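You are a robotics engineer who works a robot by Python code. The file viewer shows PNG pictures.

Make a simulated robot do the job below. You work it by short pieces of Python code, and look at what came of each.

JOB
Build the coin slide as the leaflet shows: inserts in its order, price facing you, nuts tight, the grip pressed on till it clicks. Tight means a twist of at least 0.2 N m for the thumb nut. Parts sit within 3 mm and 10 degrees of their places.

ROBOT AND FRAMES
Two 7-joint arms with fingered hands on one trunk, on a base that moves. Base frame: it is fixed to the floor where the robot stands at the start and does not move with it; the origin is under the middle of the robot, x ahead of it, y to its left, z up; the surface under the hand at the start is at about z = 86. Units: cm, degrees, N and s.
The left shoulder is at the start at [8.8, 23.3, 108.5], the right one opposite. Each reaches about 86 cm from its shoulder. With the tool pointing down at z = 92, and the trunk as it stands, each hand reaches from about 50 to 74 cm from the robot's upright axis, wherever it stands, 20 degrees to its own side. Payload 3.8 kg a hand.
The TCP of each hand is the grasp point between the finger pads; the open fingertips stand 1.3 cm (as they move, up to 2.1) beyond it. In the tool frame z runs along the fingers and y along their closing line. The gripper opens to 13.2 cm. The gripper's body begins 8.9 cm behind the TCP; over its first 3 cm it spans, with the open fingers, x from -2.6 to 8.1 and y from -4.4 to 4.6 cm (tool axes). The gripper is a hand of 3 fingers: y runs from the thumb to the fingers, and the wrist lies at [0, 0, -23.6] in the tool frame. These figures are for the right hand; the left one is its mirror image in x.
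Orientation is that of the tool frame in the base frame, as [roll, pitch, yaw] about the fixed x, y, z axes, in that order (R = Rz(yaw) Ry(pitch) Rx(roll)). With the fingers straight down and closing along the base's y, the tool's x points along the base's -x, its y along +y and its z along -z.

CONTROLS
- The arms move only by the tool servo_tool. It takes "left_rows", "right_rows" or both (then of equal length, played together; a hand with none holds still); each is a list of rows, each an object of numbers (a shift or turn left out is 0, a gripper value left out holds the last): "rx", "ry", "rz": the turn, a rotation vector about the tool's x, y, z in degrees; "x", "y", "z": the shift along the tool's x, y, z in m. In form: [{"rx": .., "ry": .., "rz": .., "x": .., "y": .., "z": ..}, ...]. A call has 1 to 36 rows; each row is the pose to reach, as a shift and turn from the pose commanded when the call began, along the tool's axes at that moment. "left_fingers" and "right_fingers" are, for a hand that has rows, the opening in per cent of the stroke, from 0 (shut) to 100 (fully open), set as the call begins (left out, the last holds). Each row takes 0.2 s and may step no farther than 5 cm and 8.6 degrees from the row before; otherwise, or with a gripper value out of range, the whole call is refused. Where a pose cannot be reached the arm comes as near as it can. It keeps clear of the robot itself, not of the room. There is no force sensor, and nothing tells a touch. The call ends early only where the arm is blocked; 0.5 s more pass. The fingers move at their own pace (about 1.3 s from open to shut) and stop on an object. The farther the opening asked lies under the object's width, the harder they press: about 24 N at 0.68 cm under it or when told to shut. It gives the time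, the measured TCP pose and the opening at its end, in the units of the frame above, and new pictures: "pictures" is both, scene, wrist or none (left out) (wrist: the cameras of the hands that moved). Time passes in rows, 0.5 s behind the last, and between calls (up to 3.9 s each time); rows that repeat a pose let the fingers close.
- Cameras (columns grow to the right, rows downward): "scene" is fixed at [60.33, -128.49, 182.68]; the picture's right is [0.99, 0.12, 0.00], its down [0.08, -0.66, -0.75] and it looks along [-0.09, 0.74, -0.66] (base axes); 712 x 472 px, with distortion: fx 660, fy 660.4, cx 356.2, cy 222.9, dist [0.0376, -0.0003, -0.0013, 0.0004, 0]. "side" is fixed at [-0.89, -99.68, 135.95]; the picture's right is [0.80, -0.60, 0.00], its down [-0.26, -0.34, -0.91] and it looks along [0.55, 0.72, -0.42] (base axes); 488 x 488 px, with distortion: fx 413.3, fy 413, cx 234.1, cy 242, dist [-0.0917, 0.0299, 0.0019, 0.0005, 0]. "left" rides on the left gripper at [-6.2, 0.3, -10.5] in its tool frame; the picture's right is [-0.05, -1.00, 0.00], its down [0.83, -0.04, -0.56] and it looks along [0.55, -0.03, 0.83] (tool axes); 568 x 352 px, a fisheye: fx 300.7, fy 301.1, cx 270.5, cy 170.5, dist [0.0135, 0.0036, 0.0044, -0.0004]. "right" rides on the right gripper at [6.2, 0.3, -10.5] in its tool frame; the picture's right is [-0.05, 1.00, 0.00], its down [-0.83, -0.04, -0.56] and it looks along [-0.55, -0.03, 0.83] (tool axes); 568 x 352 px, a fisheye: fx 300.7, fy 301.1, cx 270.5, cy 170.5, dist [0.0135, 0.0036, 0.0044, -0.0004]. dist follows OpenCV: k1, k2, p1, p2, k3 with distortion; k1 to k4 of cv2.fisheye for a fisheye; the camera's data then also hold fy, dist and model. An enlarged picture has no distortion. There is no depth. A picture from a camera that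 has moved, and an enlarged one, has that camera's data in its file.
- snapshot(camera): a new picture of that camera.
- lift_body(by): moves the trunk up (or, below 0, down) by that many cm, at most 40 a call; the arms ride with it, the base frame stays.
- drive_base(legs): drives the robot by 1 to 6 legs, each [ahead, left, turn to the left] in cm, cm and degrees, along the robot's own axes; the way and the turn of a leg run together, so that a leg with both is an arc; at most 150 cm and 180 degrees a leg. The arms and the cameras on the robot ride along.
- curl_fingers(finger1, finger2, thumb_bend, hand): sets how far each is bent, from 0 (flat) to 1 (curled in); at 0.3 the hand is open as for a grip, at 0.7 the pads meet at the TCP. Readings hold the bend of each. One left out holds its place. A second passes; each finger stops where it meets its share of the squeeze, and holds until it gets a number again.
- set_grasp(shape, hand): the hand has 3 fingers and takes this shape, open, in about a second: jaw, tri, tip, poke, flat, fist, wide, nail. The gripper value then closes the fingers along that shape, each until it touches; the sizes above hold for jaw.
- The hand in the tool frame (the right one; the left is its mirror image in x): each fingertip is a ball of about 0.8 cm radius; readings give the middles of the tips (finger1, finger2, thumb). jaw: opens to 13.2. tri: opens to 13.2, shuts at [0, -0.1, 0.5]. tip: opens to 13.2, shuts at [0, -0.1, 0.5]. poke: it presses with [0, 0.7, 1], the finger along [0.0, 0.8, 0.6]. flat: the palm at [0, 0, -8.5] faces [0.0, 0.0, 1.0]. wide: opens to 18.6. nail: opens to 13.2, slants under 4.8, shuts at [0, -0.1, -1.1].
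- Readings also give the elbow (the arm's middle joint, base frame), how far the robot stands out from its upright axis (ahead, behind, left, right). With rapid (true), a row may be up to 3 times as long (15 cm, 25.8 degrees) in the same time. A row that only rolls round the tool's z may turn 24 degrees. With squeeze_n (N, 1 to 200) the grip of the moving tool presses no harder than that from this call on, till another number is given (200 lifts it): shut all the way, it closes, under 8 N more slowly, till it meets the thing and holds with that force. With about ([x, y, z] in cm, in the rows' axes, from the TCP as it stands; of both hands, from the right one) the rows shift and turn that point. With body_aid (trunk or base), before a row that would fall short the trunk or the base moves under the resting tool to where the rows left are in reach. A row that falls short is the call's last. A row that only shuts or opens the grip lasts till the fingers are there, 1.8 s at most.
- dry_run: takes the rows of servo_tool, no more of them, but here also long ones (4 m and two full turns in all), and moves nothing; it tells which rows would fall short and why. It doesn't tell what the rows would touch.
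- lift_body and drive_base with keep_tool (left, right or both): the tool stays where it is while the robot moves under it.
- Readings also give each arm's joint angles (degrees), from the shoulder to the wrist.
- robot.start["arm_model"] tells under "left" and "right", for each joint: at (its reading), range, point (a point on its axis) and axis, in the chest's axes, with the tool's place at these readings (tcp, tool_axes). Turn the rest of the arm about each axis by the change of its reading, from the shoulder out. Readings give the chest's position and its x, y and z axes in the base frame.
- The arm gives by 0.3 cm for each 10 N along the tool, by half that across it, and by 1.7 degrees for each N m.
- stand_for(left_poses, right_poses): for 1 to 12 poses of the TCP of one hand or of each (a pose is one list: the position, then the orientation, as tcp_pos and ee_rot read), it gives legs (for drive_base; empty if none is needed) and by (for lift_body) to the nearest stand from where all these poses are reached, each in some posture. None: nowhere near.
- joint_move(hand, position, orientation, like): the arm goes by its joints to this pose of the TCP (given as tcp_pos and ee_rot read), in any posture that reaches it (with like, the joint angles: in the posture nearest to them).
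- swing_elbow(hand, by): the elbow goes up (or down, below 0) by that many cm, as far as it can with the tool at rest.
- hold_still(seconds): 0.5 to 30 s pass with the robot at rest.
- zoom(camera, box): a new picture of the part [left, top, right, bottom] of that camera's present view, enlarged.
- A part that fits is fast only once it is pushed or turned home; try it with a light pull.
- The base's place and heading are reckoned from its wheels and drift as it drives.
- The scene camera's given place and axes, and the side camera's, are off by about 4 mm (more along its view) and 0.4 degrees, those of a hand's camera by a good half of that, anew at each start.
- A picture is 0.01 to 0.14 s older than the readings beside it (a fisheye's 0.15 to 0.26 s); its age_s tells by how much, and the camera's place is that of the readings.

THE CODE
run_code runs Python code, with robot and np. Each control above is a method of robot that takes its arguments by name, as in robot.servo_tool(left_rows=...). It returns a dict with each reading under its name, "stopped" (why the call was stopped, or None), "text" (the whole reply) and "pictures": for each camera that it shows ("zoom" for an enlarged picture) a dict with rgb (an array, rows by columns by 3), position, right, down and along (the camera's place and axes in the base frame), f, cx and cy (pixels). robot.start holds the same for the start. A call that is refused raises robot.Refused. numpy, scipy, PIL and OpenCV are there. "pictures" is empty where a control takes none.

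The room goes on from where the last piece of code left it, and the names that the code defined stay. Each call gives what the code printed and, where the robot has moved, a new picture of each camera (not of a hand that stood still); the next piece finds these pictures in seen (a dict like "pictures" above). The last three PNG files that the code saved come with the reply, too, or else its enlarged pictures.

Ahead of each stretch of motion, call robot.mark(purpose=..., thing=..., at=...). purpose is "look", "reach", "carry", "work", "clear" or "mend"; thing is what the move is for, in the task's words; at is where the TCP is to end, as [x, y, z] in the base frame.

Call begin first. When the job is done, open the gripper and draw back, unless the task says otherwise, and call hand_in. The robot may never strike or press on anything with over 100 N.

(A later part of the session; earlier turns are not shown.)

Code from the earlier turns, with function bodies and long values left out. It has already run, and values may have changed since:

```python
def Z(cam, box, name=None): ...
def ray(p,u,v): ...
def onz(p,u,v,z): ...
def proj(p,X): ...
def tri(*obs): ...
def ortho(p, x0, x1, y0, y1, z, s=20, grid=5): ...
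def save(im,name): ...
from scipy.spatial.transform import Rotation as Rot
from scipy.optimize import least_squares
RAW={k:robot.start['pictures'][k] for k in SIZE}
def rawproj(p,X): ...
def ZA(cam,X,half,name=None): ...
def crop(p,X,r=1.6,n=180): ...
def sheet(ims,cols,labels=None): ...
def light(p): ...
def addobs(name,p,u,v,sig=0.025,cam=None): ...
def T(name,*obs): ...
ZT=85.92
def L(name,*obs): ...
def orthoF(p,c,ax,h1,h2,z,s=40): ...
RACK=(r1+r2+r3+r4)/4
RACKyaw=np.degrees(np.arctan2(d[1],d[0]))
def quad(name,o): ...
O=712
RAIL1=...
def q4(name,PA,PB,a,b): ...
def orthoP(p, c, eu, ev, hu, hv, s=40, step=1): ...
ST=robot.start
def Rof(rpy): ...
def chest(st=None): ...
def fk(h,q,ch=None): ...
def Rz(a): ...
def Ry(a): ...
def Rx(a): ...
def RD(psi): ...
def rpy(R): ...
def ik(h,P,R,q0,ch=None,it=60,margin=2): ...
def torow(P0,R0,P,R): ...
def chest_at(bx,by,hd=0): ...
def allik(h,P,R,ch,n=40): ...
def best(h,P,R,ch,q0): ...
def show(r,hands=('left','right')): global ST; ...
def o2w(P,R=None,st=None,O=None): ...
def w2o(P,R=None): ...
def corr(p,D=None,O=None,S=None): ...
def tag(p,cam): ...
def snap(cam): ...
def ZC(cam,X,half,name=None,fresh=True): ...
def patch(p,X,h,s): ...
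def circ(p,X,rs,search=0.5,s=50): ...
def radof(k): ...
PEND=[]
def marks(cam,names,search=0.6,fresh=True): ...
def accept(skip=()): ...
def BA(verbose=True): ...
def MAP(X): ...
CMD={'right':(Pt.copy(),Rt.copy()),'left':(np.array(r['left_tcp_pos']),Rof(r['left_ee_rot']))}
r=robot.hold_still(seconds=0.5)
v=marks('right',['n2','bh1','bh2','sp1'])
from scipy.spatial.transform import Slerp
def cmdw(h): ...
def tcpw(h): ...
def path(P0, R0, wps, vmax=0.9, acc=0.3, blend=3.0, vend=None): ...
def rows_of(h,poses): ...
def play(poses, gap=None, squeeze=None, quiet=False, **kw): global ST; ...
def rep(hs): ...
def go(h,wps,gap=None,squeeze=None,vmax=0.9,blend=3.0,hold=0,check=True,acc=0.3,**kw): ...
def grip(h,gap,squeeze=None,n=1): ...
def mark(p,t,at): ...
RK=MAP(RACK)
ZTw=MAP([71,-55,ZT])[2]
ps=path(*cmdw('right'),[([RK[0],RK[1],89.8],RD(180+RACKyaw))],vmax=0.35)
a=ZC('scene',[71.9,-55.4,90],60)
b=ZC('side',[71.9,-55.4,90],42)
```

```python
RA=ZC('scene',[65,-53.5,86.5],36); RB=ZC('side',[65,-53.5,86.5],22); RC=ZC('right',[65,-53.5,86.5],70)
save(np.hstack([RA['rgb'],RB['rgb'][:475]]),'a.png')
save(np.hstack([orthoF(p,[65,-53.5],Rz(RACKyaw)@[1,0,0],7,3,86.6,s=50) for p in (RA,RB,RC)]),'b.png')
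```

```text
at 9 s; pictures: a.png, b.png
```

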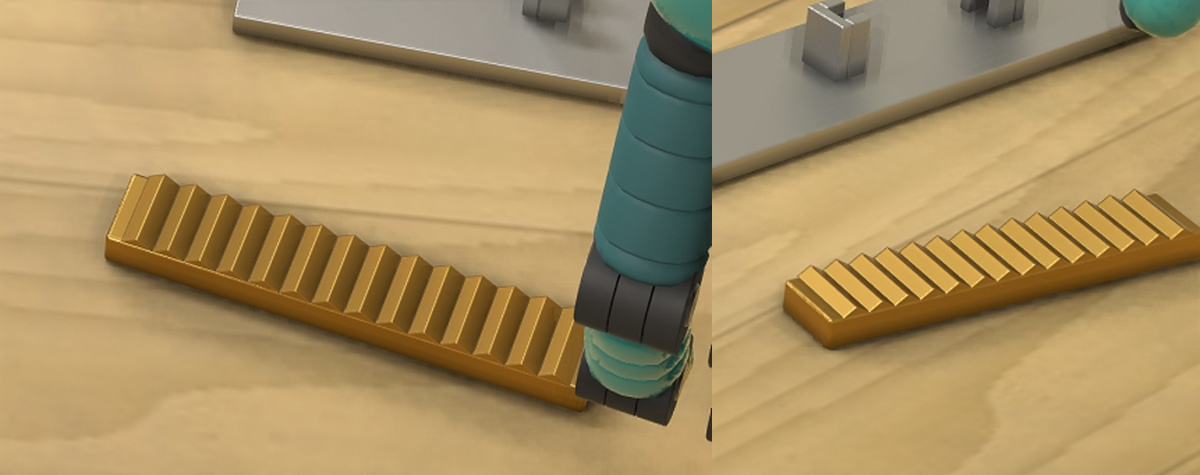

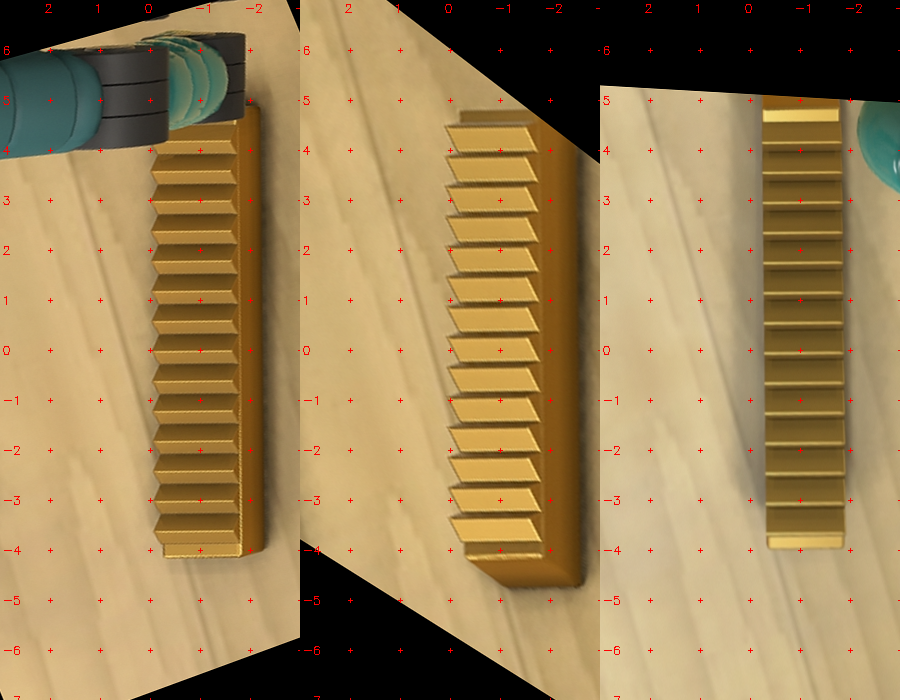

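```python
RK=np.array([65,-53.5,86.6])+Rz(RACKyaw)@[0.36,-1.04,0]; RKy=-15.7; print(RK)
mark('reach','rack',[RK[0],RK[1],87.4])
go('right',[([RK[0],RK[1],88.7],RD(180+RKy))],vmax=0.5,check=False)
a=ZC('scene',[RK[0],RK[1],88.5],50); b=ZC('side',[RK[0],RK[1],88.5],30); c=ZC('right',[RK[0],RK[1],86.6],100)
save(np.hstack([a['rgb'],b['rgb'][:475]]),'a.png'); print(ST['right_bend'])
save(np.hstack([orthoF(p,RK,Rz(RKy)@[1,0,0],6,4,86.6,s=50) for p in (a,b,c)]),'b.png')
```

```text
[ 65.059 -54.599  86.6  ]
t 10.7 right tcp [ 65.11 -54.75  88.65] err [ 0.05 -0.15 -0.05] [-0.1  0.  -0.1] gap 3.23 tips [[1.26, 2.28, 0.6], [-1.25, 2.27, 0.55], [-0.04, -2.48, 0.38]] q [105, 104, -85, 90, -75, 82, -55]
[0.61, 0.61, 0.6]
at 11 s; pictures: scene, right, side, a.png, b.png
```

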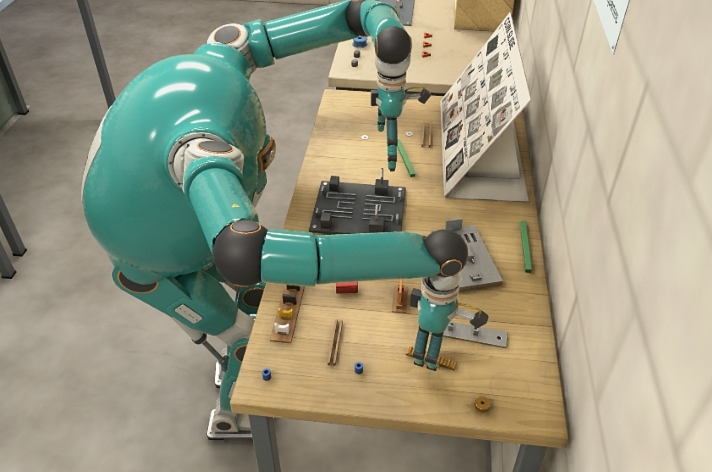

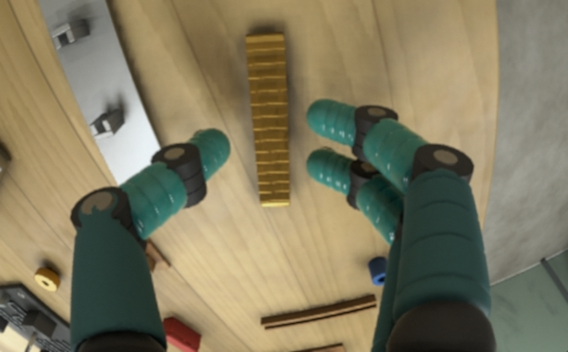

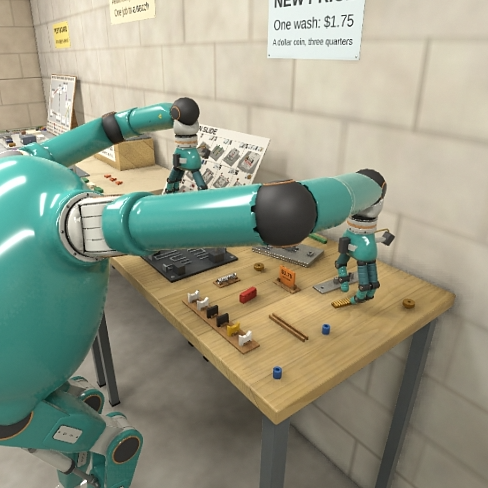

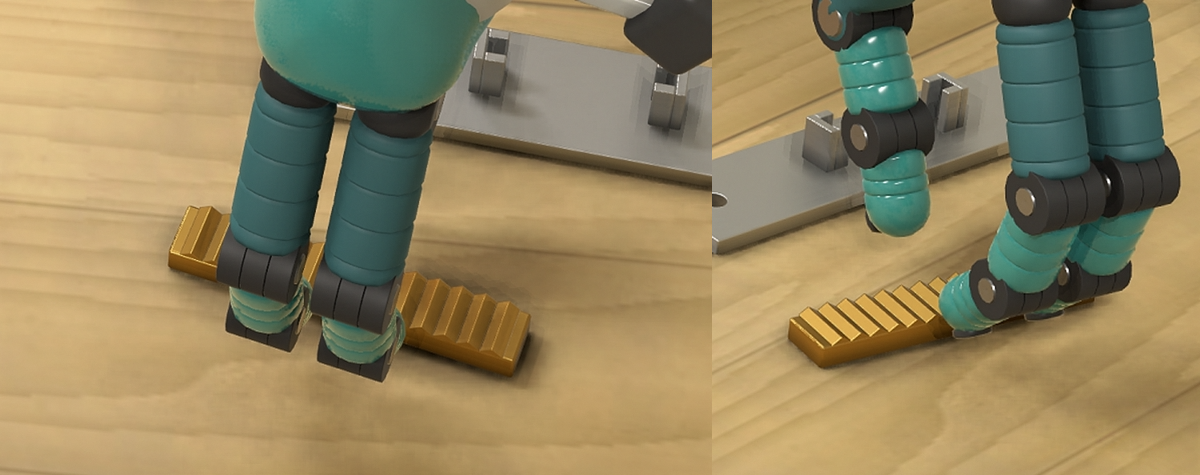

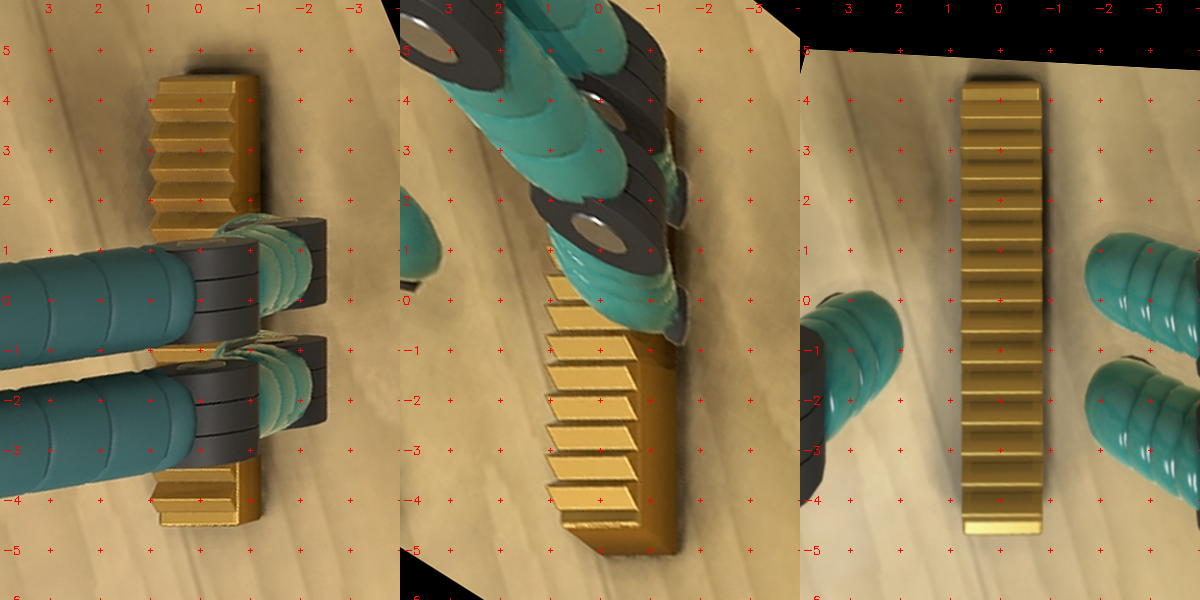

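```python
def intool(p,u,v,axis,val,h='right',pose=None):
    P,R=pose or tcpw(h); o,d=ray(p,u,v); o=R.T@(o-P); d=R.T@d; return o+d*(val-o[axis])/d[axis]
for n,u,v,x in [('f2 j2',1025,203,-2.3),('f2 j3',987,291,-2.2),('th j3',859,137,-1.1),('th j2',829,14,-1.15),('f2 nail',966,335,-1.2),('th nail',873,230,-.4)]:
    print(n,intool(b,u-O,v,0,x))
P,R=tcpw('right'); b2=ZC('side',[RK[0],RK[1],92],40)
save(orthoP(b2,P-R[:,0]*1.2,R[:,1],-R[:,2],(-9,9),(-3,11),s=50),'a.png')
```

```text
f2 j2 [-2.3    4.918 -4.377]
f2 j3 [-2.2    3.897 -1.148]
th j3 [-1.1   -3.455 -1.499]
th j2 [-1.15  -5.371 -4.406]
f2 nail [-1.2    2.168  1.498]
th nail [-0.4   -3.227  1.527]
at 11 s; pictures: a.png
```

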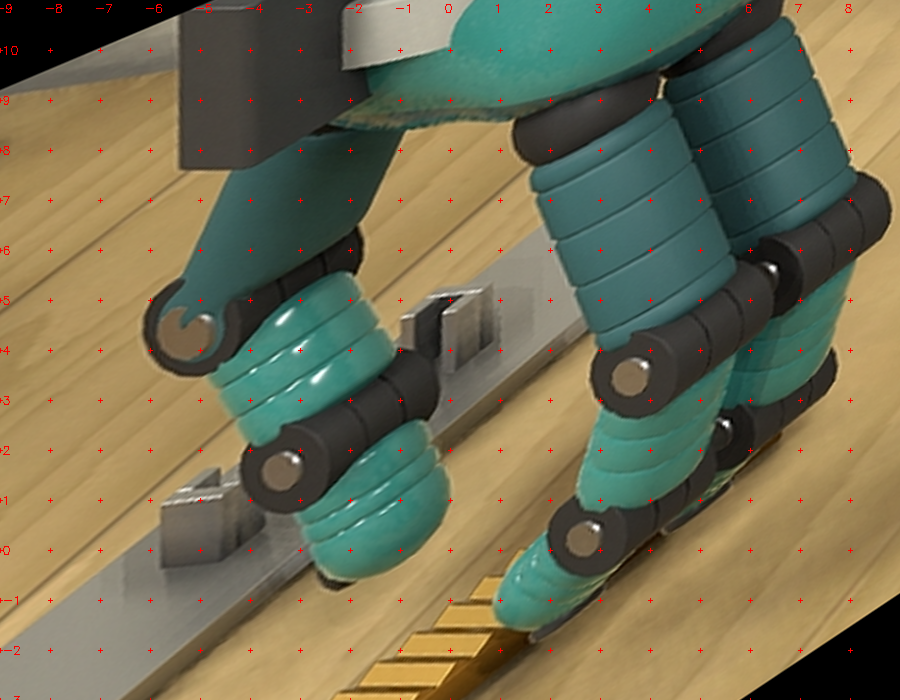

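```python
Rg=RD(180+RKy); Pg=np.array([RK[0],RK[1],87.36])-Rg@[0,-0.08,0]
go('right',[(Pg,Rg)],vmax=0.2,check=False)
grip('right',0,squeeze=10)
a=ZC('scene',[RK[0],RK[1],87.5],40); b=ZC('side',[RK[0],RK[1],87.5],24)
save(np.hstack([a['rgb'],b['rgb'][:475]]),'a.png')
```

```text
t 11.7 right tcp [ 65.02 -54.8   87.49] err [-0.02 -0.12  0.13] [-0.1  0.   0. ] gap 3.23 tips [[1.26, 2.28, 0.6], [-1.25, 2.27, 0.55], [-0.04, -2.48, 0.38]] q [104, 104, -85, 90, -75, 80, -56]
t 13.2 right tcp [ 65.   -54.81  87.49] err [-0.04 -0.13  0.13] [-0.1  0.   0. ] gap 1.1 tips [[1.29, 1.34, 0.49], [-1.23, 1.35, 0.45], [0.04, -1.41, 0.44]] q [104, 104, -85, 90, -76, 80, -56]
at 13 s; pictures: scene, right, side, a.png
```

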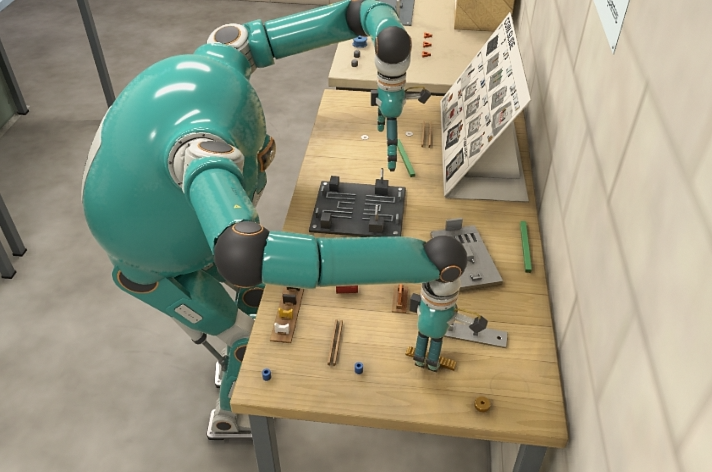

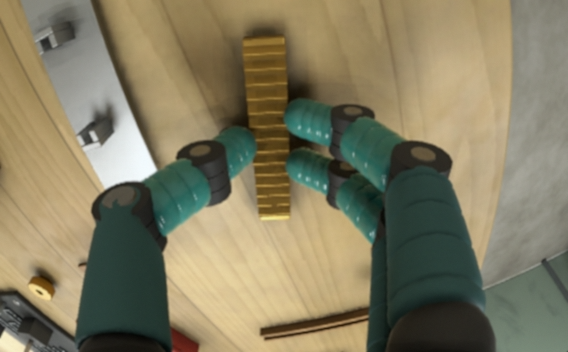

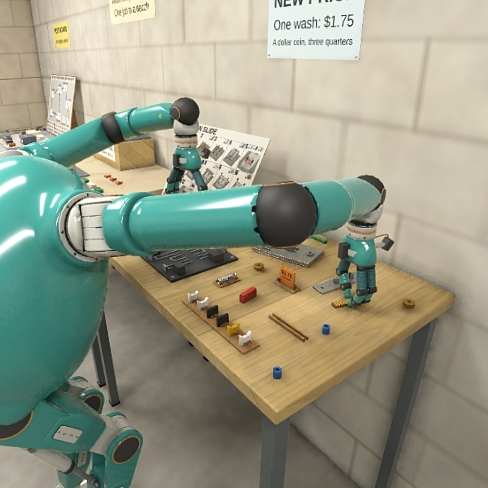

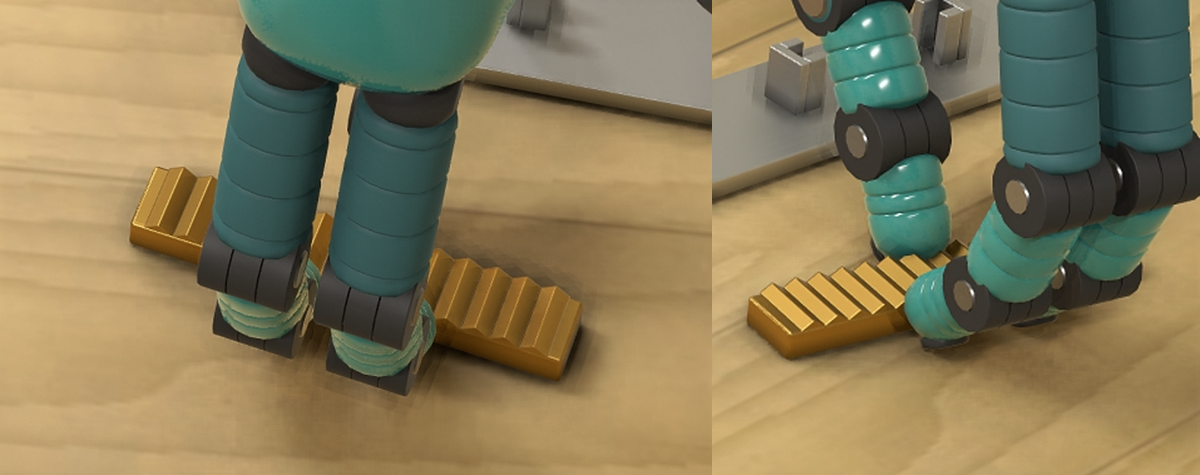

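```python
mark('mend','rack',[RK[0],RK[1],87.1])
Pg2=Pg+[0,0.08,-0.3]
play({'right':[cmdw('right'),(Pg2,Rg)]},{'right':2.2})
grip('right',0,squeeze=10)
b=ZC('side',[RK[0],RK[1],87.2],16,'a.png')
```

```text
t 14.7 right tcp [ 65.05 -54.54  87.41] err [0.01 0.05 0.35] [-0.2 -0.   0. ] gap 2.41 tips [[1.2, 1.93, 0.42], [-1.24, 1.88, 0.52], [0.07, -1.89, 0.36]] q [104, 104, -85, 90, -76, 80, -55]
t 15.4 right tcp [ 65.05 -54.63  87.47] err [ 0.01 -0.04  0.41] [-0.2  0.1  0. ] gap 1.81 tips [[1.23, 1.5, 0.35], [-1.21, 1.48, 0.46], [0.01, -1.39, 0.36]] q [104, 104, -85, 90, -76, 80, -55]
at 15 s; pictures: scene, right, side, a.png
```

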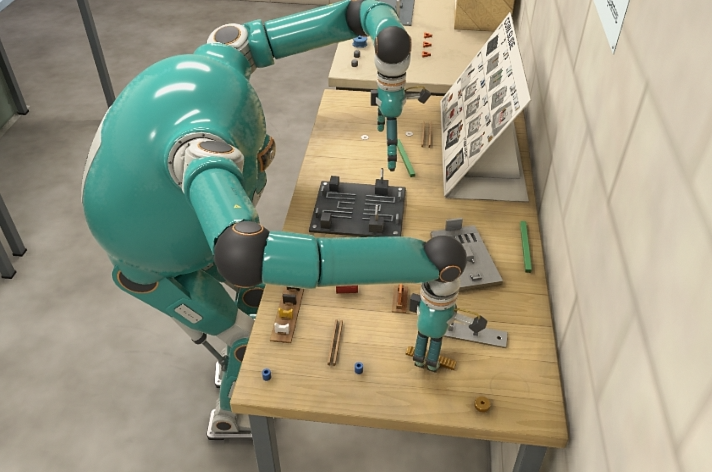

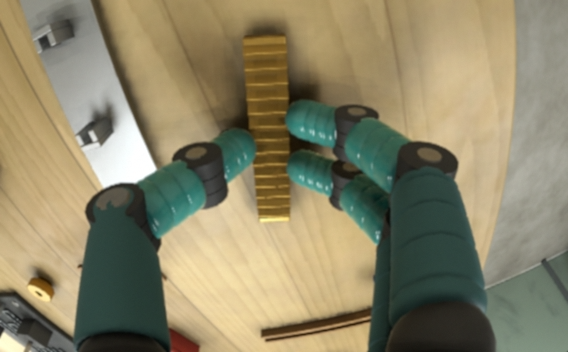

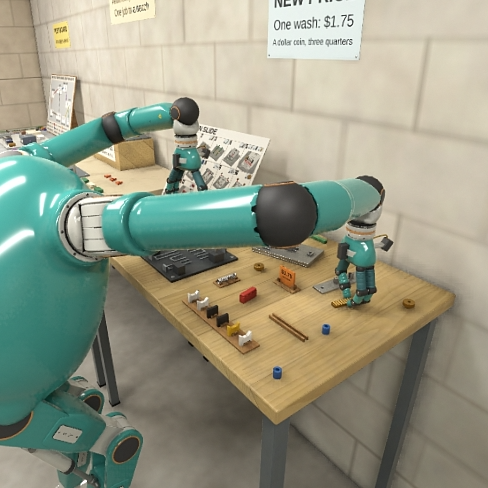

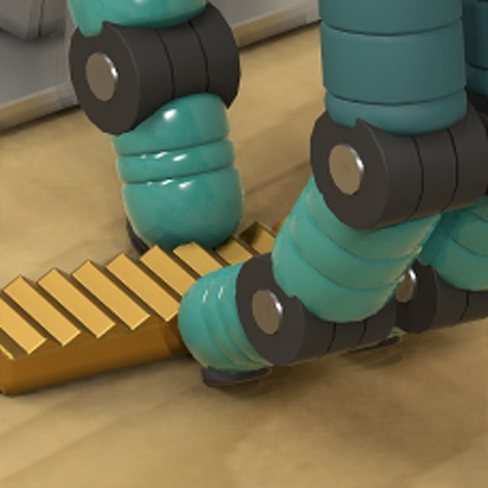

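```python
mark('carry','rack',[47.7,-15.0,88.4])
Pc=cmdw('right')[0]
play({'right':[(Pc+[0,0,dz],Rg) for dz in (0.3,0.4,0.5,1.0,1.8,2.6,3.4)]},{'right':0},10)
b=ZC('side',[RK[0],RK[1],89.2],24,'a.png')
```

```text
t 17.3 right tcp [ 65.05 -54.63  90.31] err [ 0.01 -0.04 -0.15] [-0.1  0.1  0. ] gap 0.9 tips [[1.23, 1.0, 0.34], [-1.23, 0.88, 0.43], [0.05, -1.03, 0.36]] q [106, 104, -82, 90, -75, 85, -56]
at 17 s; pictures: scene, right, side, a.png
```

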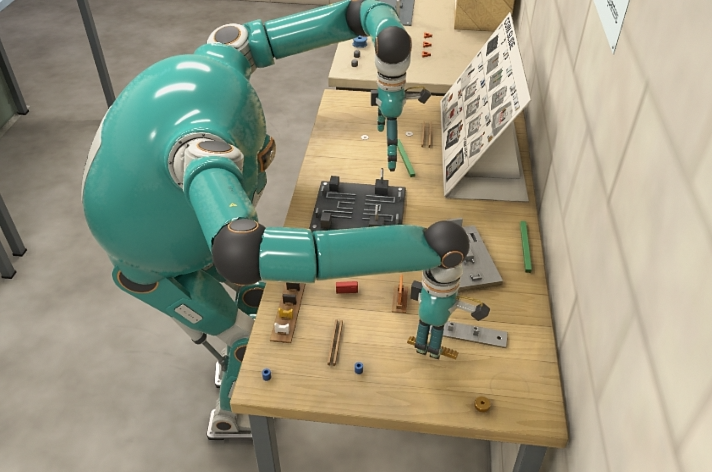

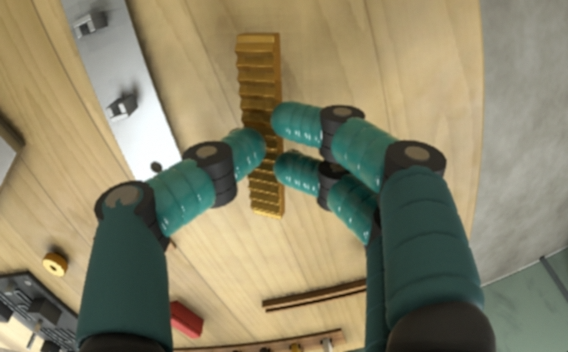

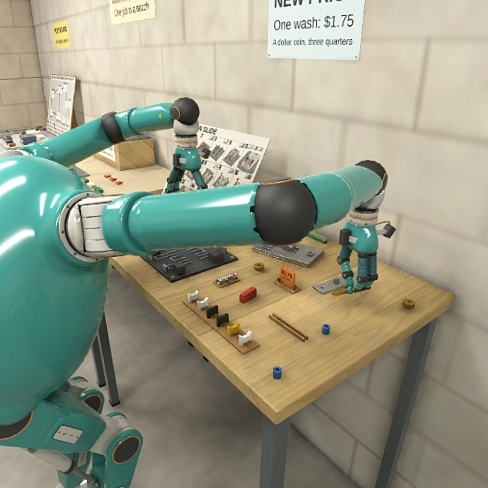

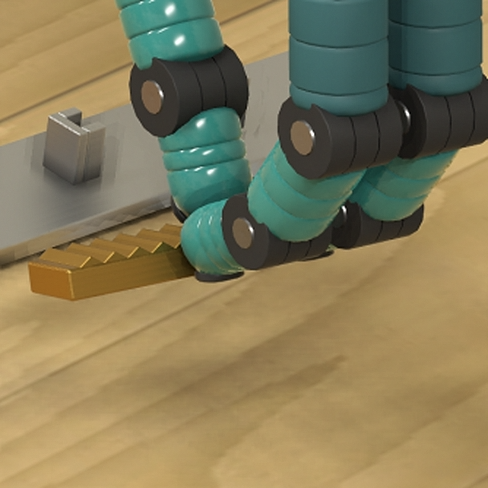

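```python
mark('mend','rack',[RK[0],RK[1],87.8])
Pc=cmdw('right')[0]
go('right',[([Pc[0],Pc[1],87.75],Rg)],vmax=0.2,check=False)
b=ZC('side',[RK[0],RK[1],87.2],20,'a.png')
```

```text
t 18.3 right tcp [ 64.96 -54.48  87.96] err [-0.08  0.12  0.21] [-0.1  0.   0. ] gap 0.62 tips [[1.23, 1.0, 0.34], [-1.23, 0.88, 0.43], [0.05, -1.03, 0.36]] q [103, 104, -83, 91, -76, 81, -55]
at 18 s; pictures: scene, right, side, a.png
```

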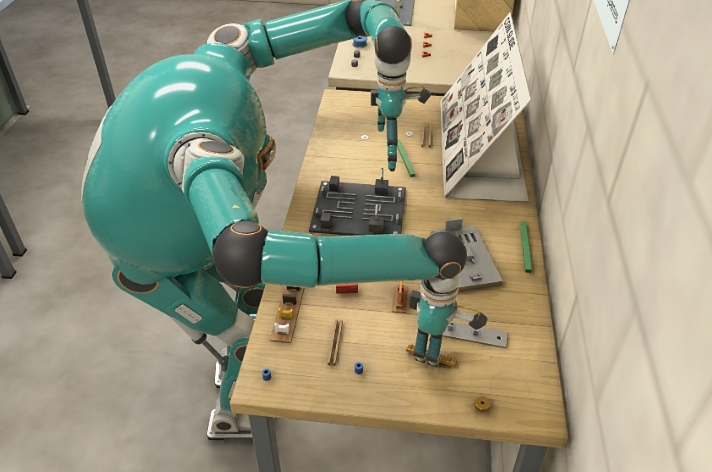

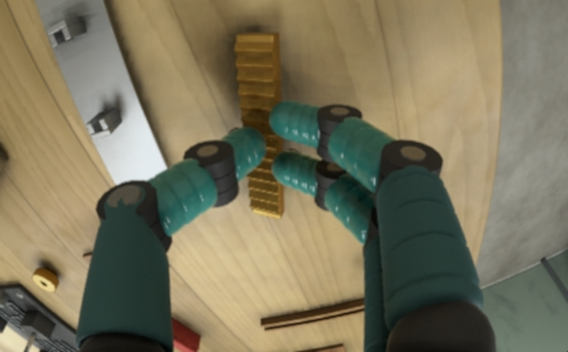

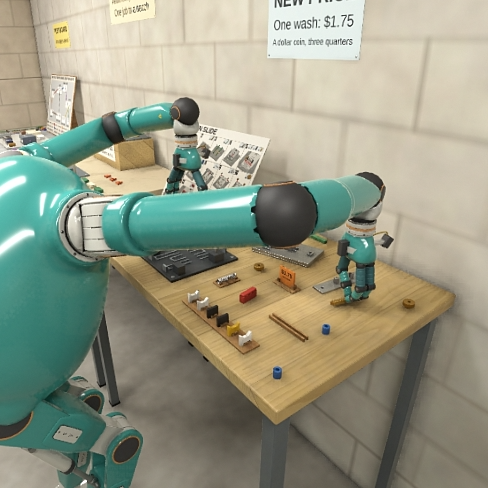

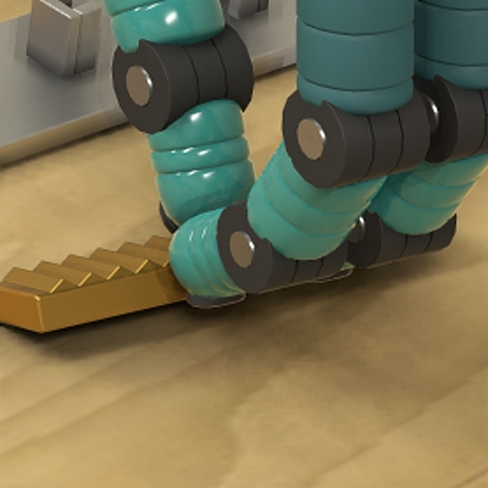

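```python
RL1=MAP(RAIL1[0]); RL1y=RAIL1[1]; print(RL1)
Pc=cmdw('right')[0]
pr=[(Pc+[0,0,-0.15],Rg)]*3+path(Pc+[0,0,-0.15],Rg,[([Pc[0],Pc[1],90.7],Rg)],vmax=0.2)
pl=path(*cmdw('left'),[([RL1[0]-0.3,RL1[1]-1,97],RD(RL1y+8)),([RL1[0],RL1[1],90.0],RD(RL1y))],vmax=0.9)
print(len(pr),len(pl))
mark('reach','green rail',[RL1[0],RL1[1],90.0])
play({'right':pr,'left':pl},{'right':3.0,'left':3.0})
a=ZC('scene',[RL1[0],RL1[1],93],55,'a.png'); print(ST['left_bend'],ST['right_bend'])
```

```text
[56.717  5.638 86.884]
7 15
t 21.7 right tcp [ 65.08 -54.58  90.66] err [ 0.04  0.01 -0.04] [-0.1  0.   0. ] gap 2.96 tips [[1.2, 2.23, 0.57], [-1.18, 2.3, 0.61], [0.02, -2.31, 0.39]] q [105, 104, -81, 89, -75, 86, -56]
t 21.7 left tcp [56.77  5.74 89.86] err [ 0.05  0.1  -0.14] [-0.  0.  0.] gap 3.02 tips [[-1.2, 2.23, 0.46], [1.18, 2.26, 0.49], [0.07, -2.43, 0.39]] q [111, 54, -67, 103, -85, 95, -97]
[0.61, 0.61, 0.61] [0.61, 0.61, 0.61]
at 22 s; pictures: scene, right, left, side, a.png
```

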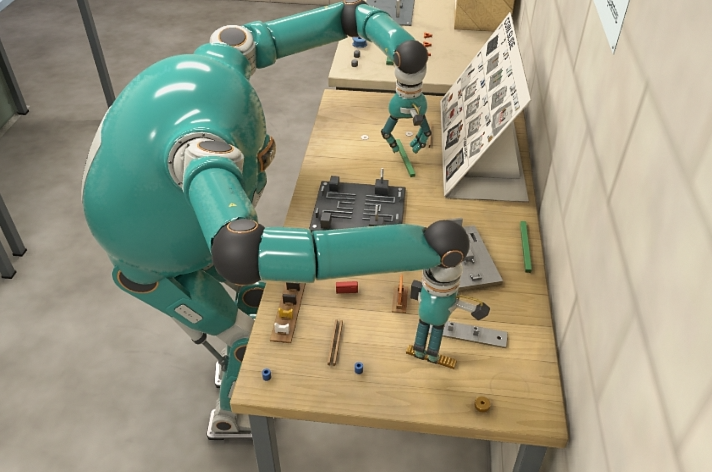

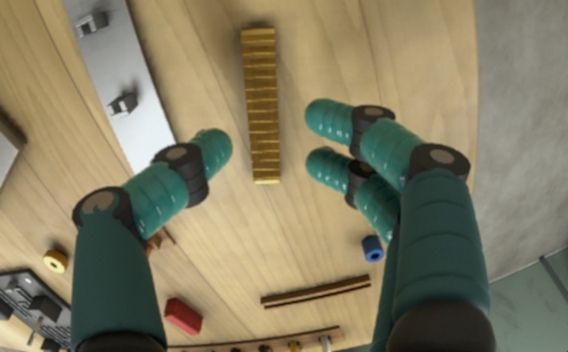

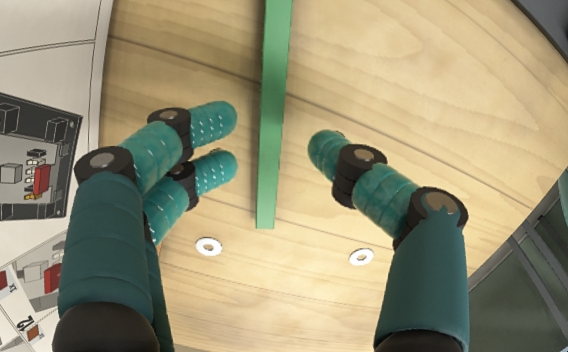

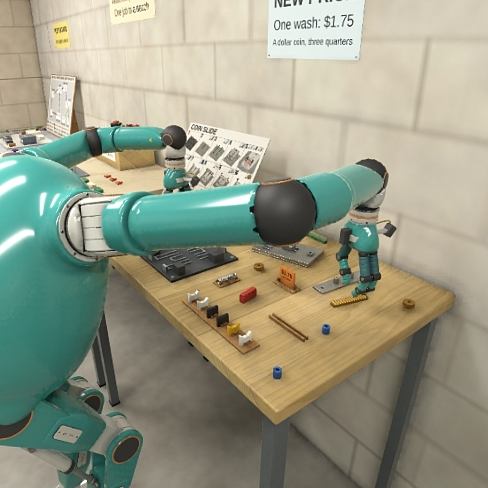

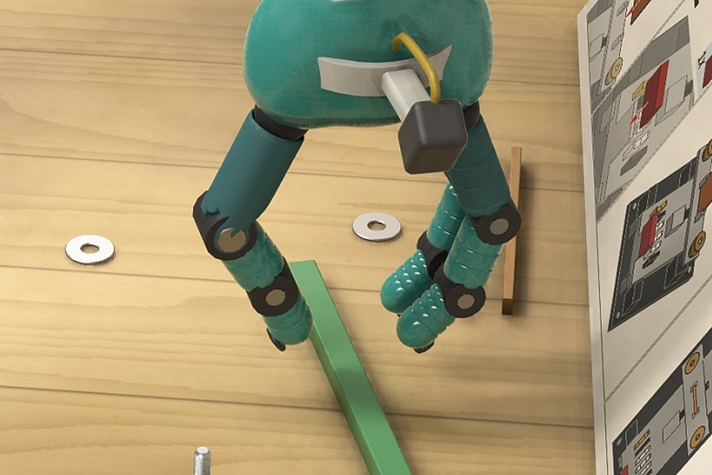

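```python
P,R=tcpw('left'); a=ZC('scene',[RL1[0],RL1[1],91.5],40)
im1=orthoP(a,P-R[:,0]*1.2,R[:,1],-R[:,2],(-1,7),(-3,7),s=60); im2=orthoP(a,P,R[:,1],-R[:,2],(-7,1),(-3,7),s=60)
save(np.hstack([im2,im1]),'a.png')
c=ZC('right',[RK[0],RK[1],86.6],100); s_=ZC('side',[RK[0],RK[1],86.6],26)
save(np.hstack([orthoF(p,RK,Rz(RKy)@[1,0,0],6,3,86.6,s=50) for p in (s_,c)]),'b.png')
mark('reach','rack',[RK[0],RK[1],87.0])
r=robot.set_grasp(shape='nail',hand='right'); show(r,['right'])
```

```text
t 22.6 stopped None base [9.75, -11.85, 9.9] chest [14.2, -11.07, 107.51]
  right [65.7, -54.61, 90.65] [179.9, 0.0, -15.4] gap 13.18 nail tips [[1.3, 7.32, 0.62], [-1.16, 7.36, 0.54], [0.02, -7.33, 0.56]] q [104.9, 104.3, -81.1, 89.4, -75.3, 85.7, -55.6] el [36.48, -61.59, 115.96]
at 23 s; pictures: scene, right, side, a.png, b.png
```

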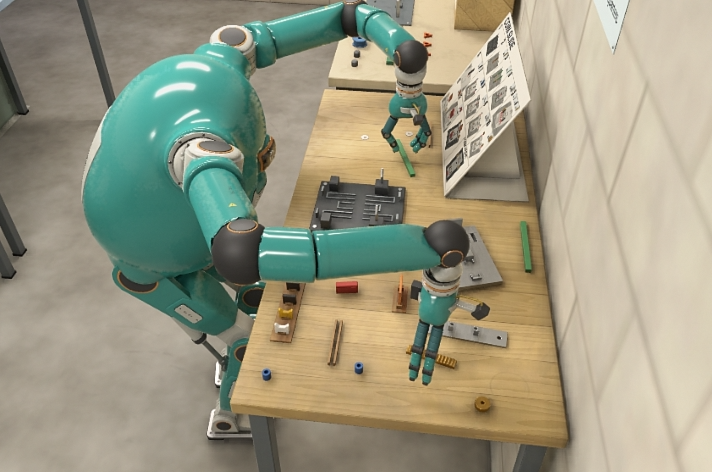

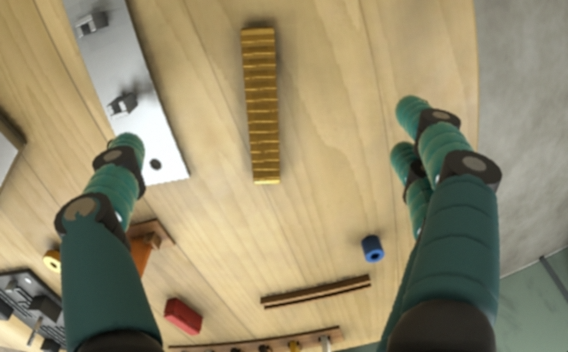

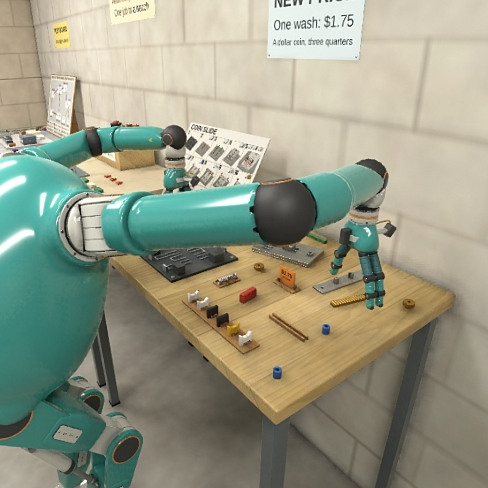

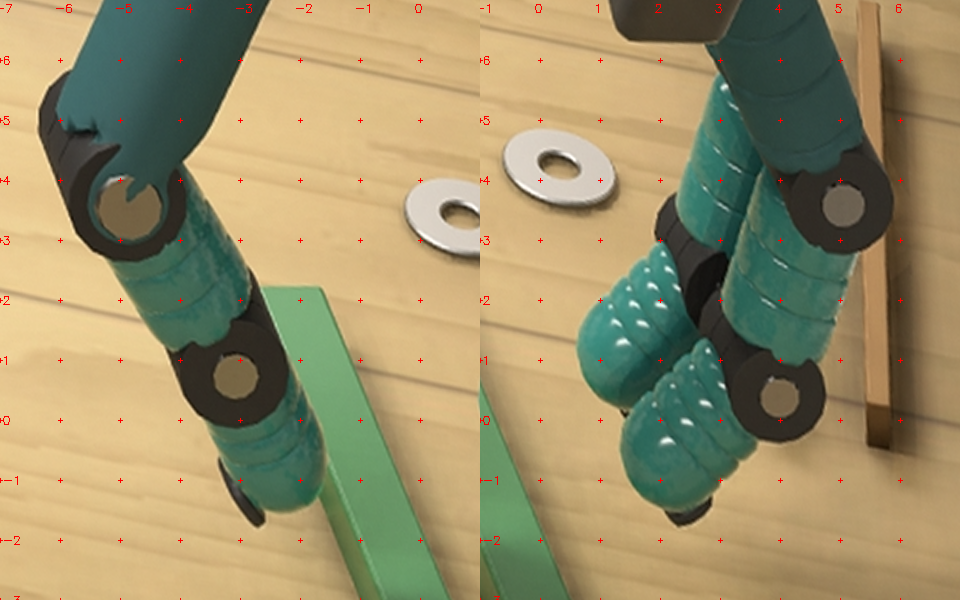

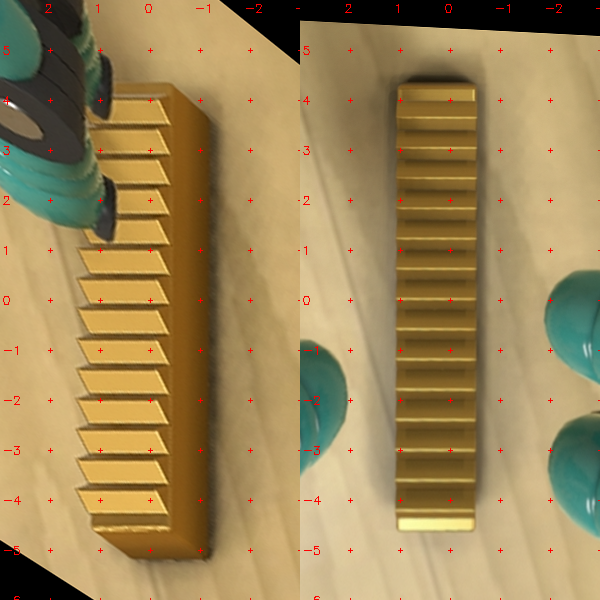

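```python
RK=RK+Rz(RKy)@[-0.12,0.3,0]
Pg=np.array([RK[0],RK[1],88.6])-Rg@[0,-0.08,0]
ps=path(*cmdw('right'),[(Pg,Rg)],vmax=0.08); print(len(ps))
play({'right':ps+[ps[-1]]*max(0,8-len(ps))},{'right':2.8})
print(ST['right_bend'])
P,R=tcpw('right'); b=ZC('side',[RK[0],RK[1],88.8],22,'a.png')
```

```text
6
t 24.7 right tcp [ 65.02 -54.41  88.66] err [ 0.02 -0.06  0.06] [-0.1  0.   0. ] gap 3.02 tips [[1.25, 2.19, -1.12], [-1.23, 2.36, -1.01], [0.01, -2.47, -1.19]] q [103, 104, -82, 90, -76, 83, -55]
[0.66, 0.66, 0.49]
at 25 s; pictures: scene, right, side, a.png
```

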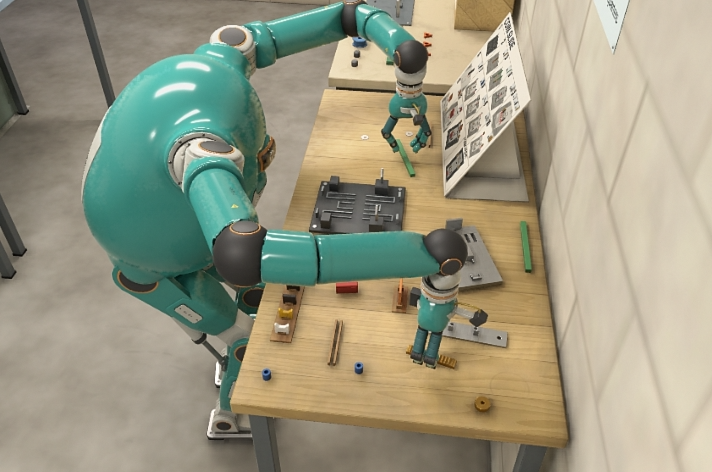

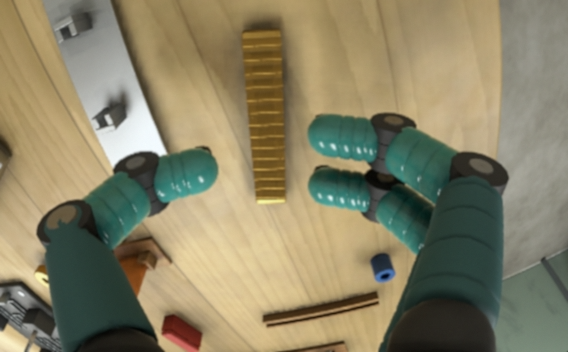

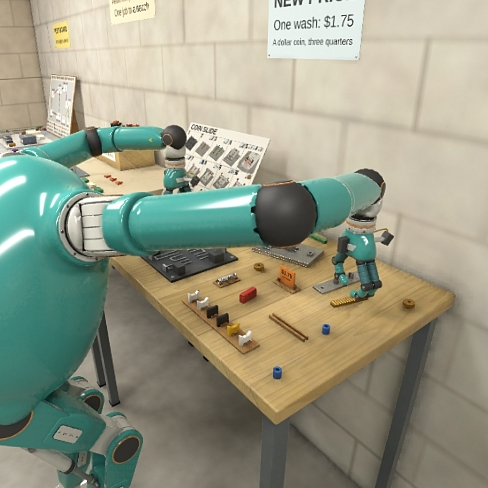

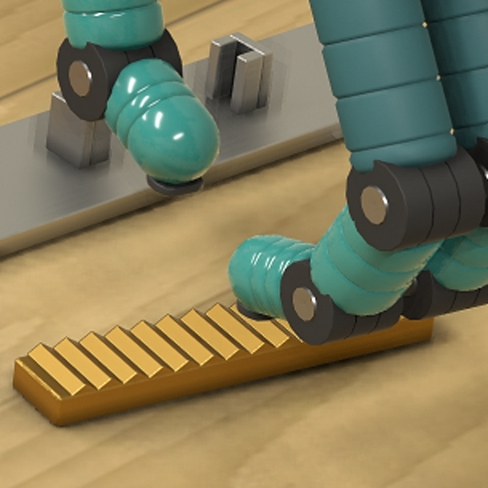

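```python
Pg=np.array([RK[0],RK[1]+0.03,85.85])-Rg@[0,-0.08,0]
go('right',[(Pg,Rg)],vmax=0.2,check=False)
grip('right',0,squeeze=5)
b=ZC('side',[RK[0],RK[1],86.8],18,'a.png')
```

```text
t 26.0 right tcp [ 65.06 -54.21  85.73] err [ 0.06  0.11 -0.12] [-0.1  0.1  0. ] gap 2.97 tips [[1.25, 2.19, -1.12], [-1.23, 2.36, -1.01], [0.01, -2.4, -1.25]] q [100, 103, -83, 91, -76, 78, -55]
t 27.4 right tcp [ 65.02 -54.18  85.78] err [ 0.02  0.14 -0.07] [-0.1  0.   0. ] gap 1.1 tips [[1.29, 1.24, -1.09], [-1.23, 1.22, -0.97], [-0.01, -1.76, -1.2]] q [100, 103, -83, 91, -76, 78, -54]
at 27 s; pictures: scene, right, side, a.png
```

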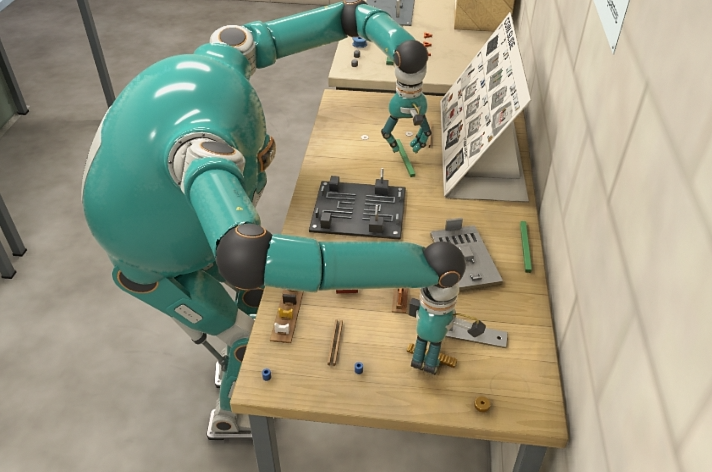

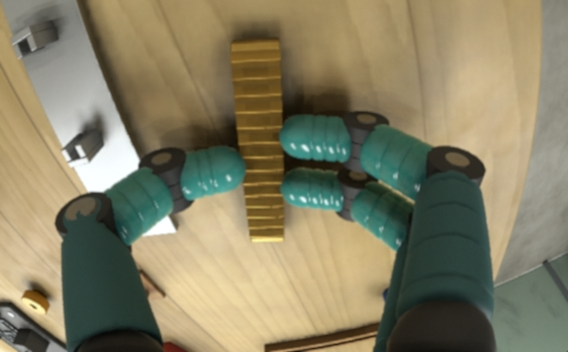

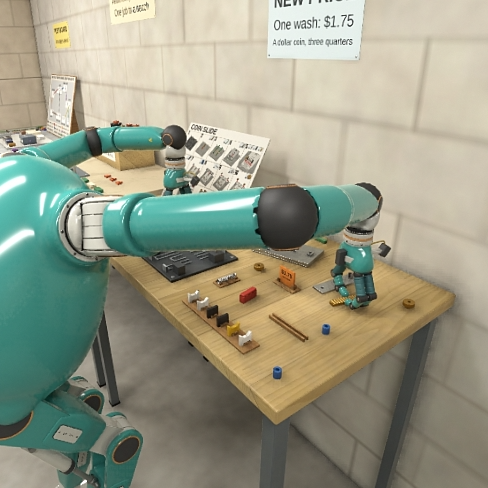

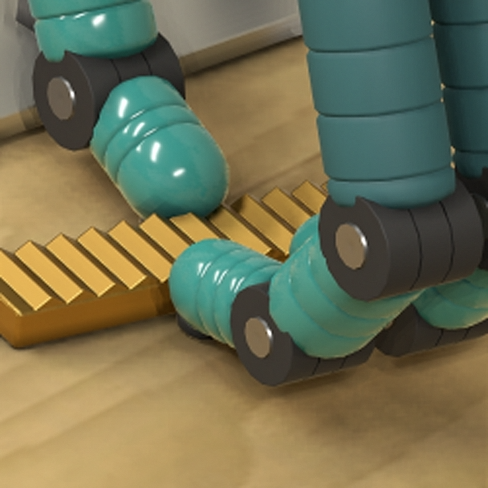

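```python
mark('carry','rack',[47.7,-15.0,86.9])
Pc=cmdw('right')[0]
play({'right':[(Pc+[0,0,dz],Rg) for dz in (0.4,1.2,2.0,2.8,3.6,4.0)]})
b=ZC('side',[RK[0],RK[1],90.5],24,'a.png'); RKb=b; RKc=ZC('right',[RK[0],RK[1],90.5],120,'b.png')
```

```text
t 29.0 right tcp [ 65.03 -54.22  89.85] err [0.03 0.1  0.  ] [-0.1  0.   0. ] gap 0.94 tips [[1.2, 1.08, -1.06], [-1.27, 1.04, -1.01], [-0.01, -1.76, -1.2]] q [103, 104, -80, 90, -76, 85, -55]
at 29 s; pictures: scene, right, side, a.png, b.png
```

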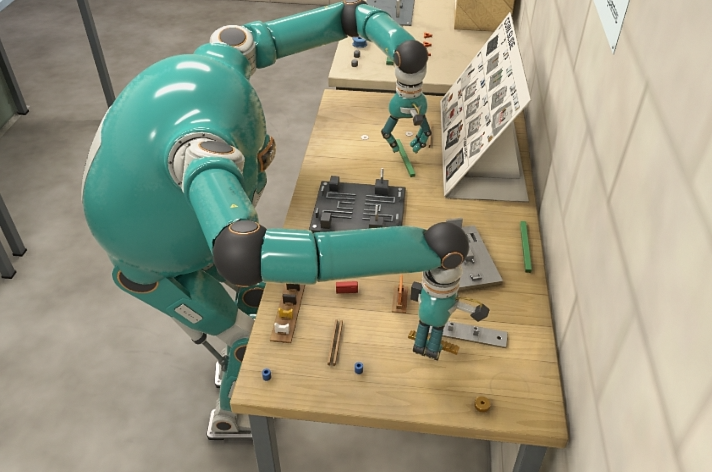

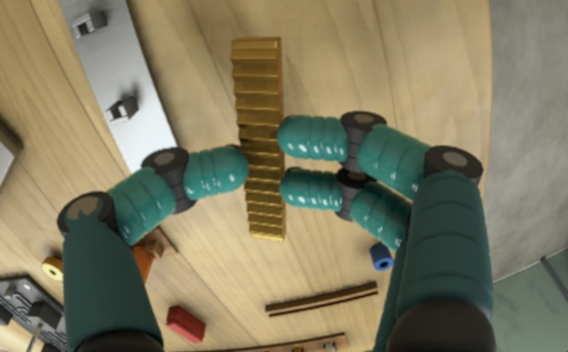

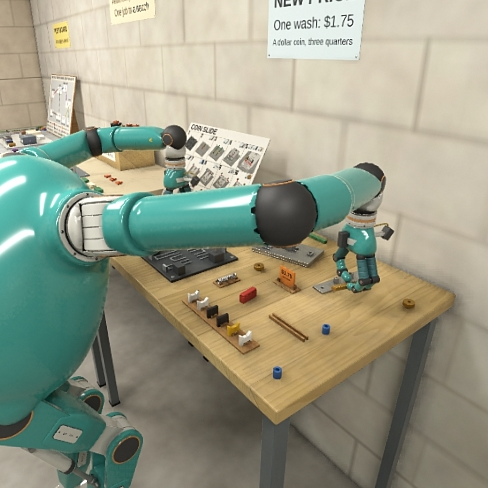

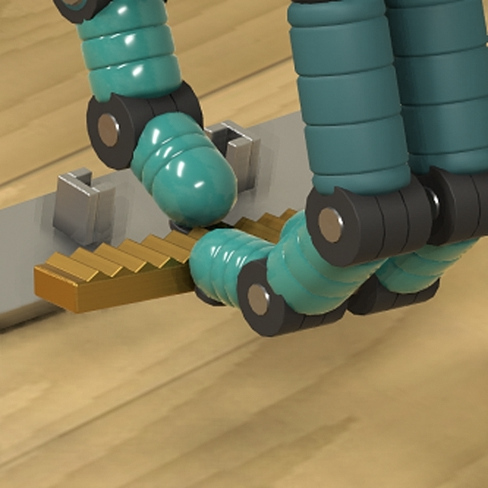

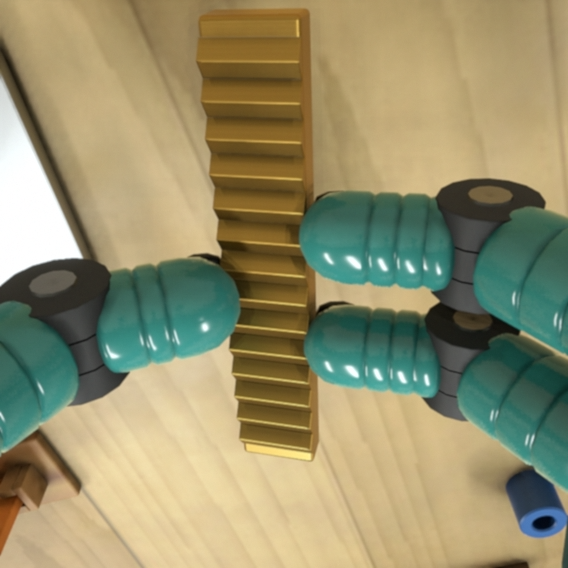

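```python
def pnp(obs,P0,R0,prior=None):
    # obs: (picture, model point, u, v)
    def f(x):
        R=Rot.from_rotvec(x[3:]).as_matrix()@R0; r=[]
        for p,m,u,v in obs:
            o,d=ray(p,u,v); e=x[:3]+R@np.array(m,float)-o; r.append(e-d*(e@d))
        if prior is not None: r.append(np.concatenate([x[:3]-P0,np.degrees(x[3:])])*0.03/np.array(prior))
        return np.concatenate(r)
    S=least_squares(f,np.concatenate([P0,np.zeros(3)])); R=Rot.from_rotvec(S.x[3:]).as_matrix()@R0
    print('pnp',S.x[:3].round(2),'rpy',rpy(R).round(1),'res',np.linalg.norm(S.fun[:3*len(obs)].reshape(-1,3),axis=1).round(2)); return S.x[:3],R
def inhand(h,P,R):
    Pt,Rt=tcpw(h); return Rt.T@(P-Pt),Rt.T@R
h_=0.68
Po,Ro=pnp([(RKb,[-4.5,.8,h_],34,269),(RKb,[-4.5,-.8,h_],78,282),(RKb,[-4.5,.8,0],35,296),(RKb,[-4.5,-.8,0],75,313),
 (RKc,[4.5,.8,h_],200,19),(RKc,[4.5,-.8,h_],301,18),(RKc,[4.5,-.8,0],310,9),(RKc,[-4.5,.8,h_],244,452),(RKc,[-4.5,-.8,h_],312,461)],np.array([65,-54,90.]),Rz(RKy))
G=inhand('right',Po,Ro); print(G[0],rpy(G[1]))
```

```text
pnp [ 65.11 -54.13  89.75] rpy [-16.1   0.7 -16.5] res [0.03 0.07 0.05 0.08 0.08 0.03 0.05 0.07 0.13]
[ 0.051 -0.104  0.097] [163.974  -0.743   0.877]
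at 29 s; pictures: none, as the robot has not moved
```

```python
def BP(x,y,z): return MAP([47.75+x,-15.09+y,86.72+z])   # base plate frame, z from its top
def tool_for(G,Po,Ro): 
    Rt=Ro@G[1].T; return Po-Rt@G[0],Rt
Pt,Rt=tool_for(G,BP(0,0,0.1),Rx(-8)); print(Pt,rpy(Rt))
Pc=cmdw('right')[0]
go('right',[([Pc[0]-1,Pc[1]+2,96],Rg),(Pt+[0,-2,10],Rt),(Pt+[0,0,1.6],Rt,0.4)],vmax=0.7,hold=1)
v=marks('right',['sNL','sNR'],0.5); save(sheet(v,4),'b.png')
c=ZC('right',BP(0,0,0.5),125,'a.png')
```

```text
[ 47.638 -15.119  86.879] [-171.986   -0.858    0.765]
t 33.6 right tcp [ 47.6  -15.27  88.62] err [-0.04 -0.15  0.14] [ 0.2 -0.  -0.1] gap 0.93 tips [[1.2, 1.08, -1.06], [-1.27, 1.04, -1.01], [-0.04, -1.59, -1.22]] q [118, 70, -78, 135, -82, 75, 11]
0 right sNL [ 0.147 -0.353]
1 right sNR [-0.25  -0.183]
at 34 s; pictures: scene, right, side, b.png, a.png
```

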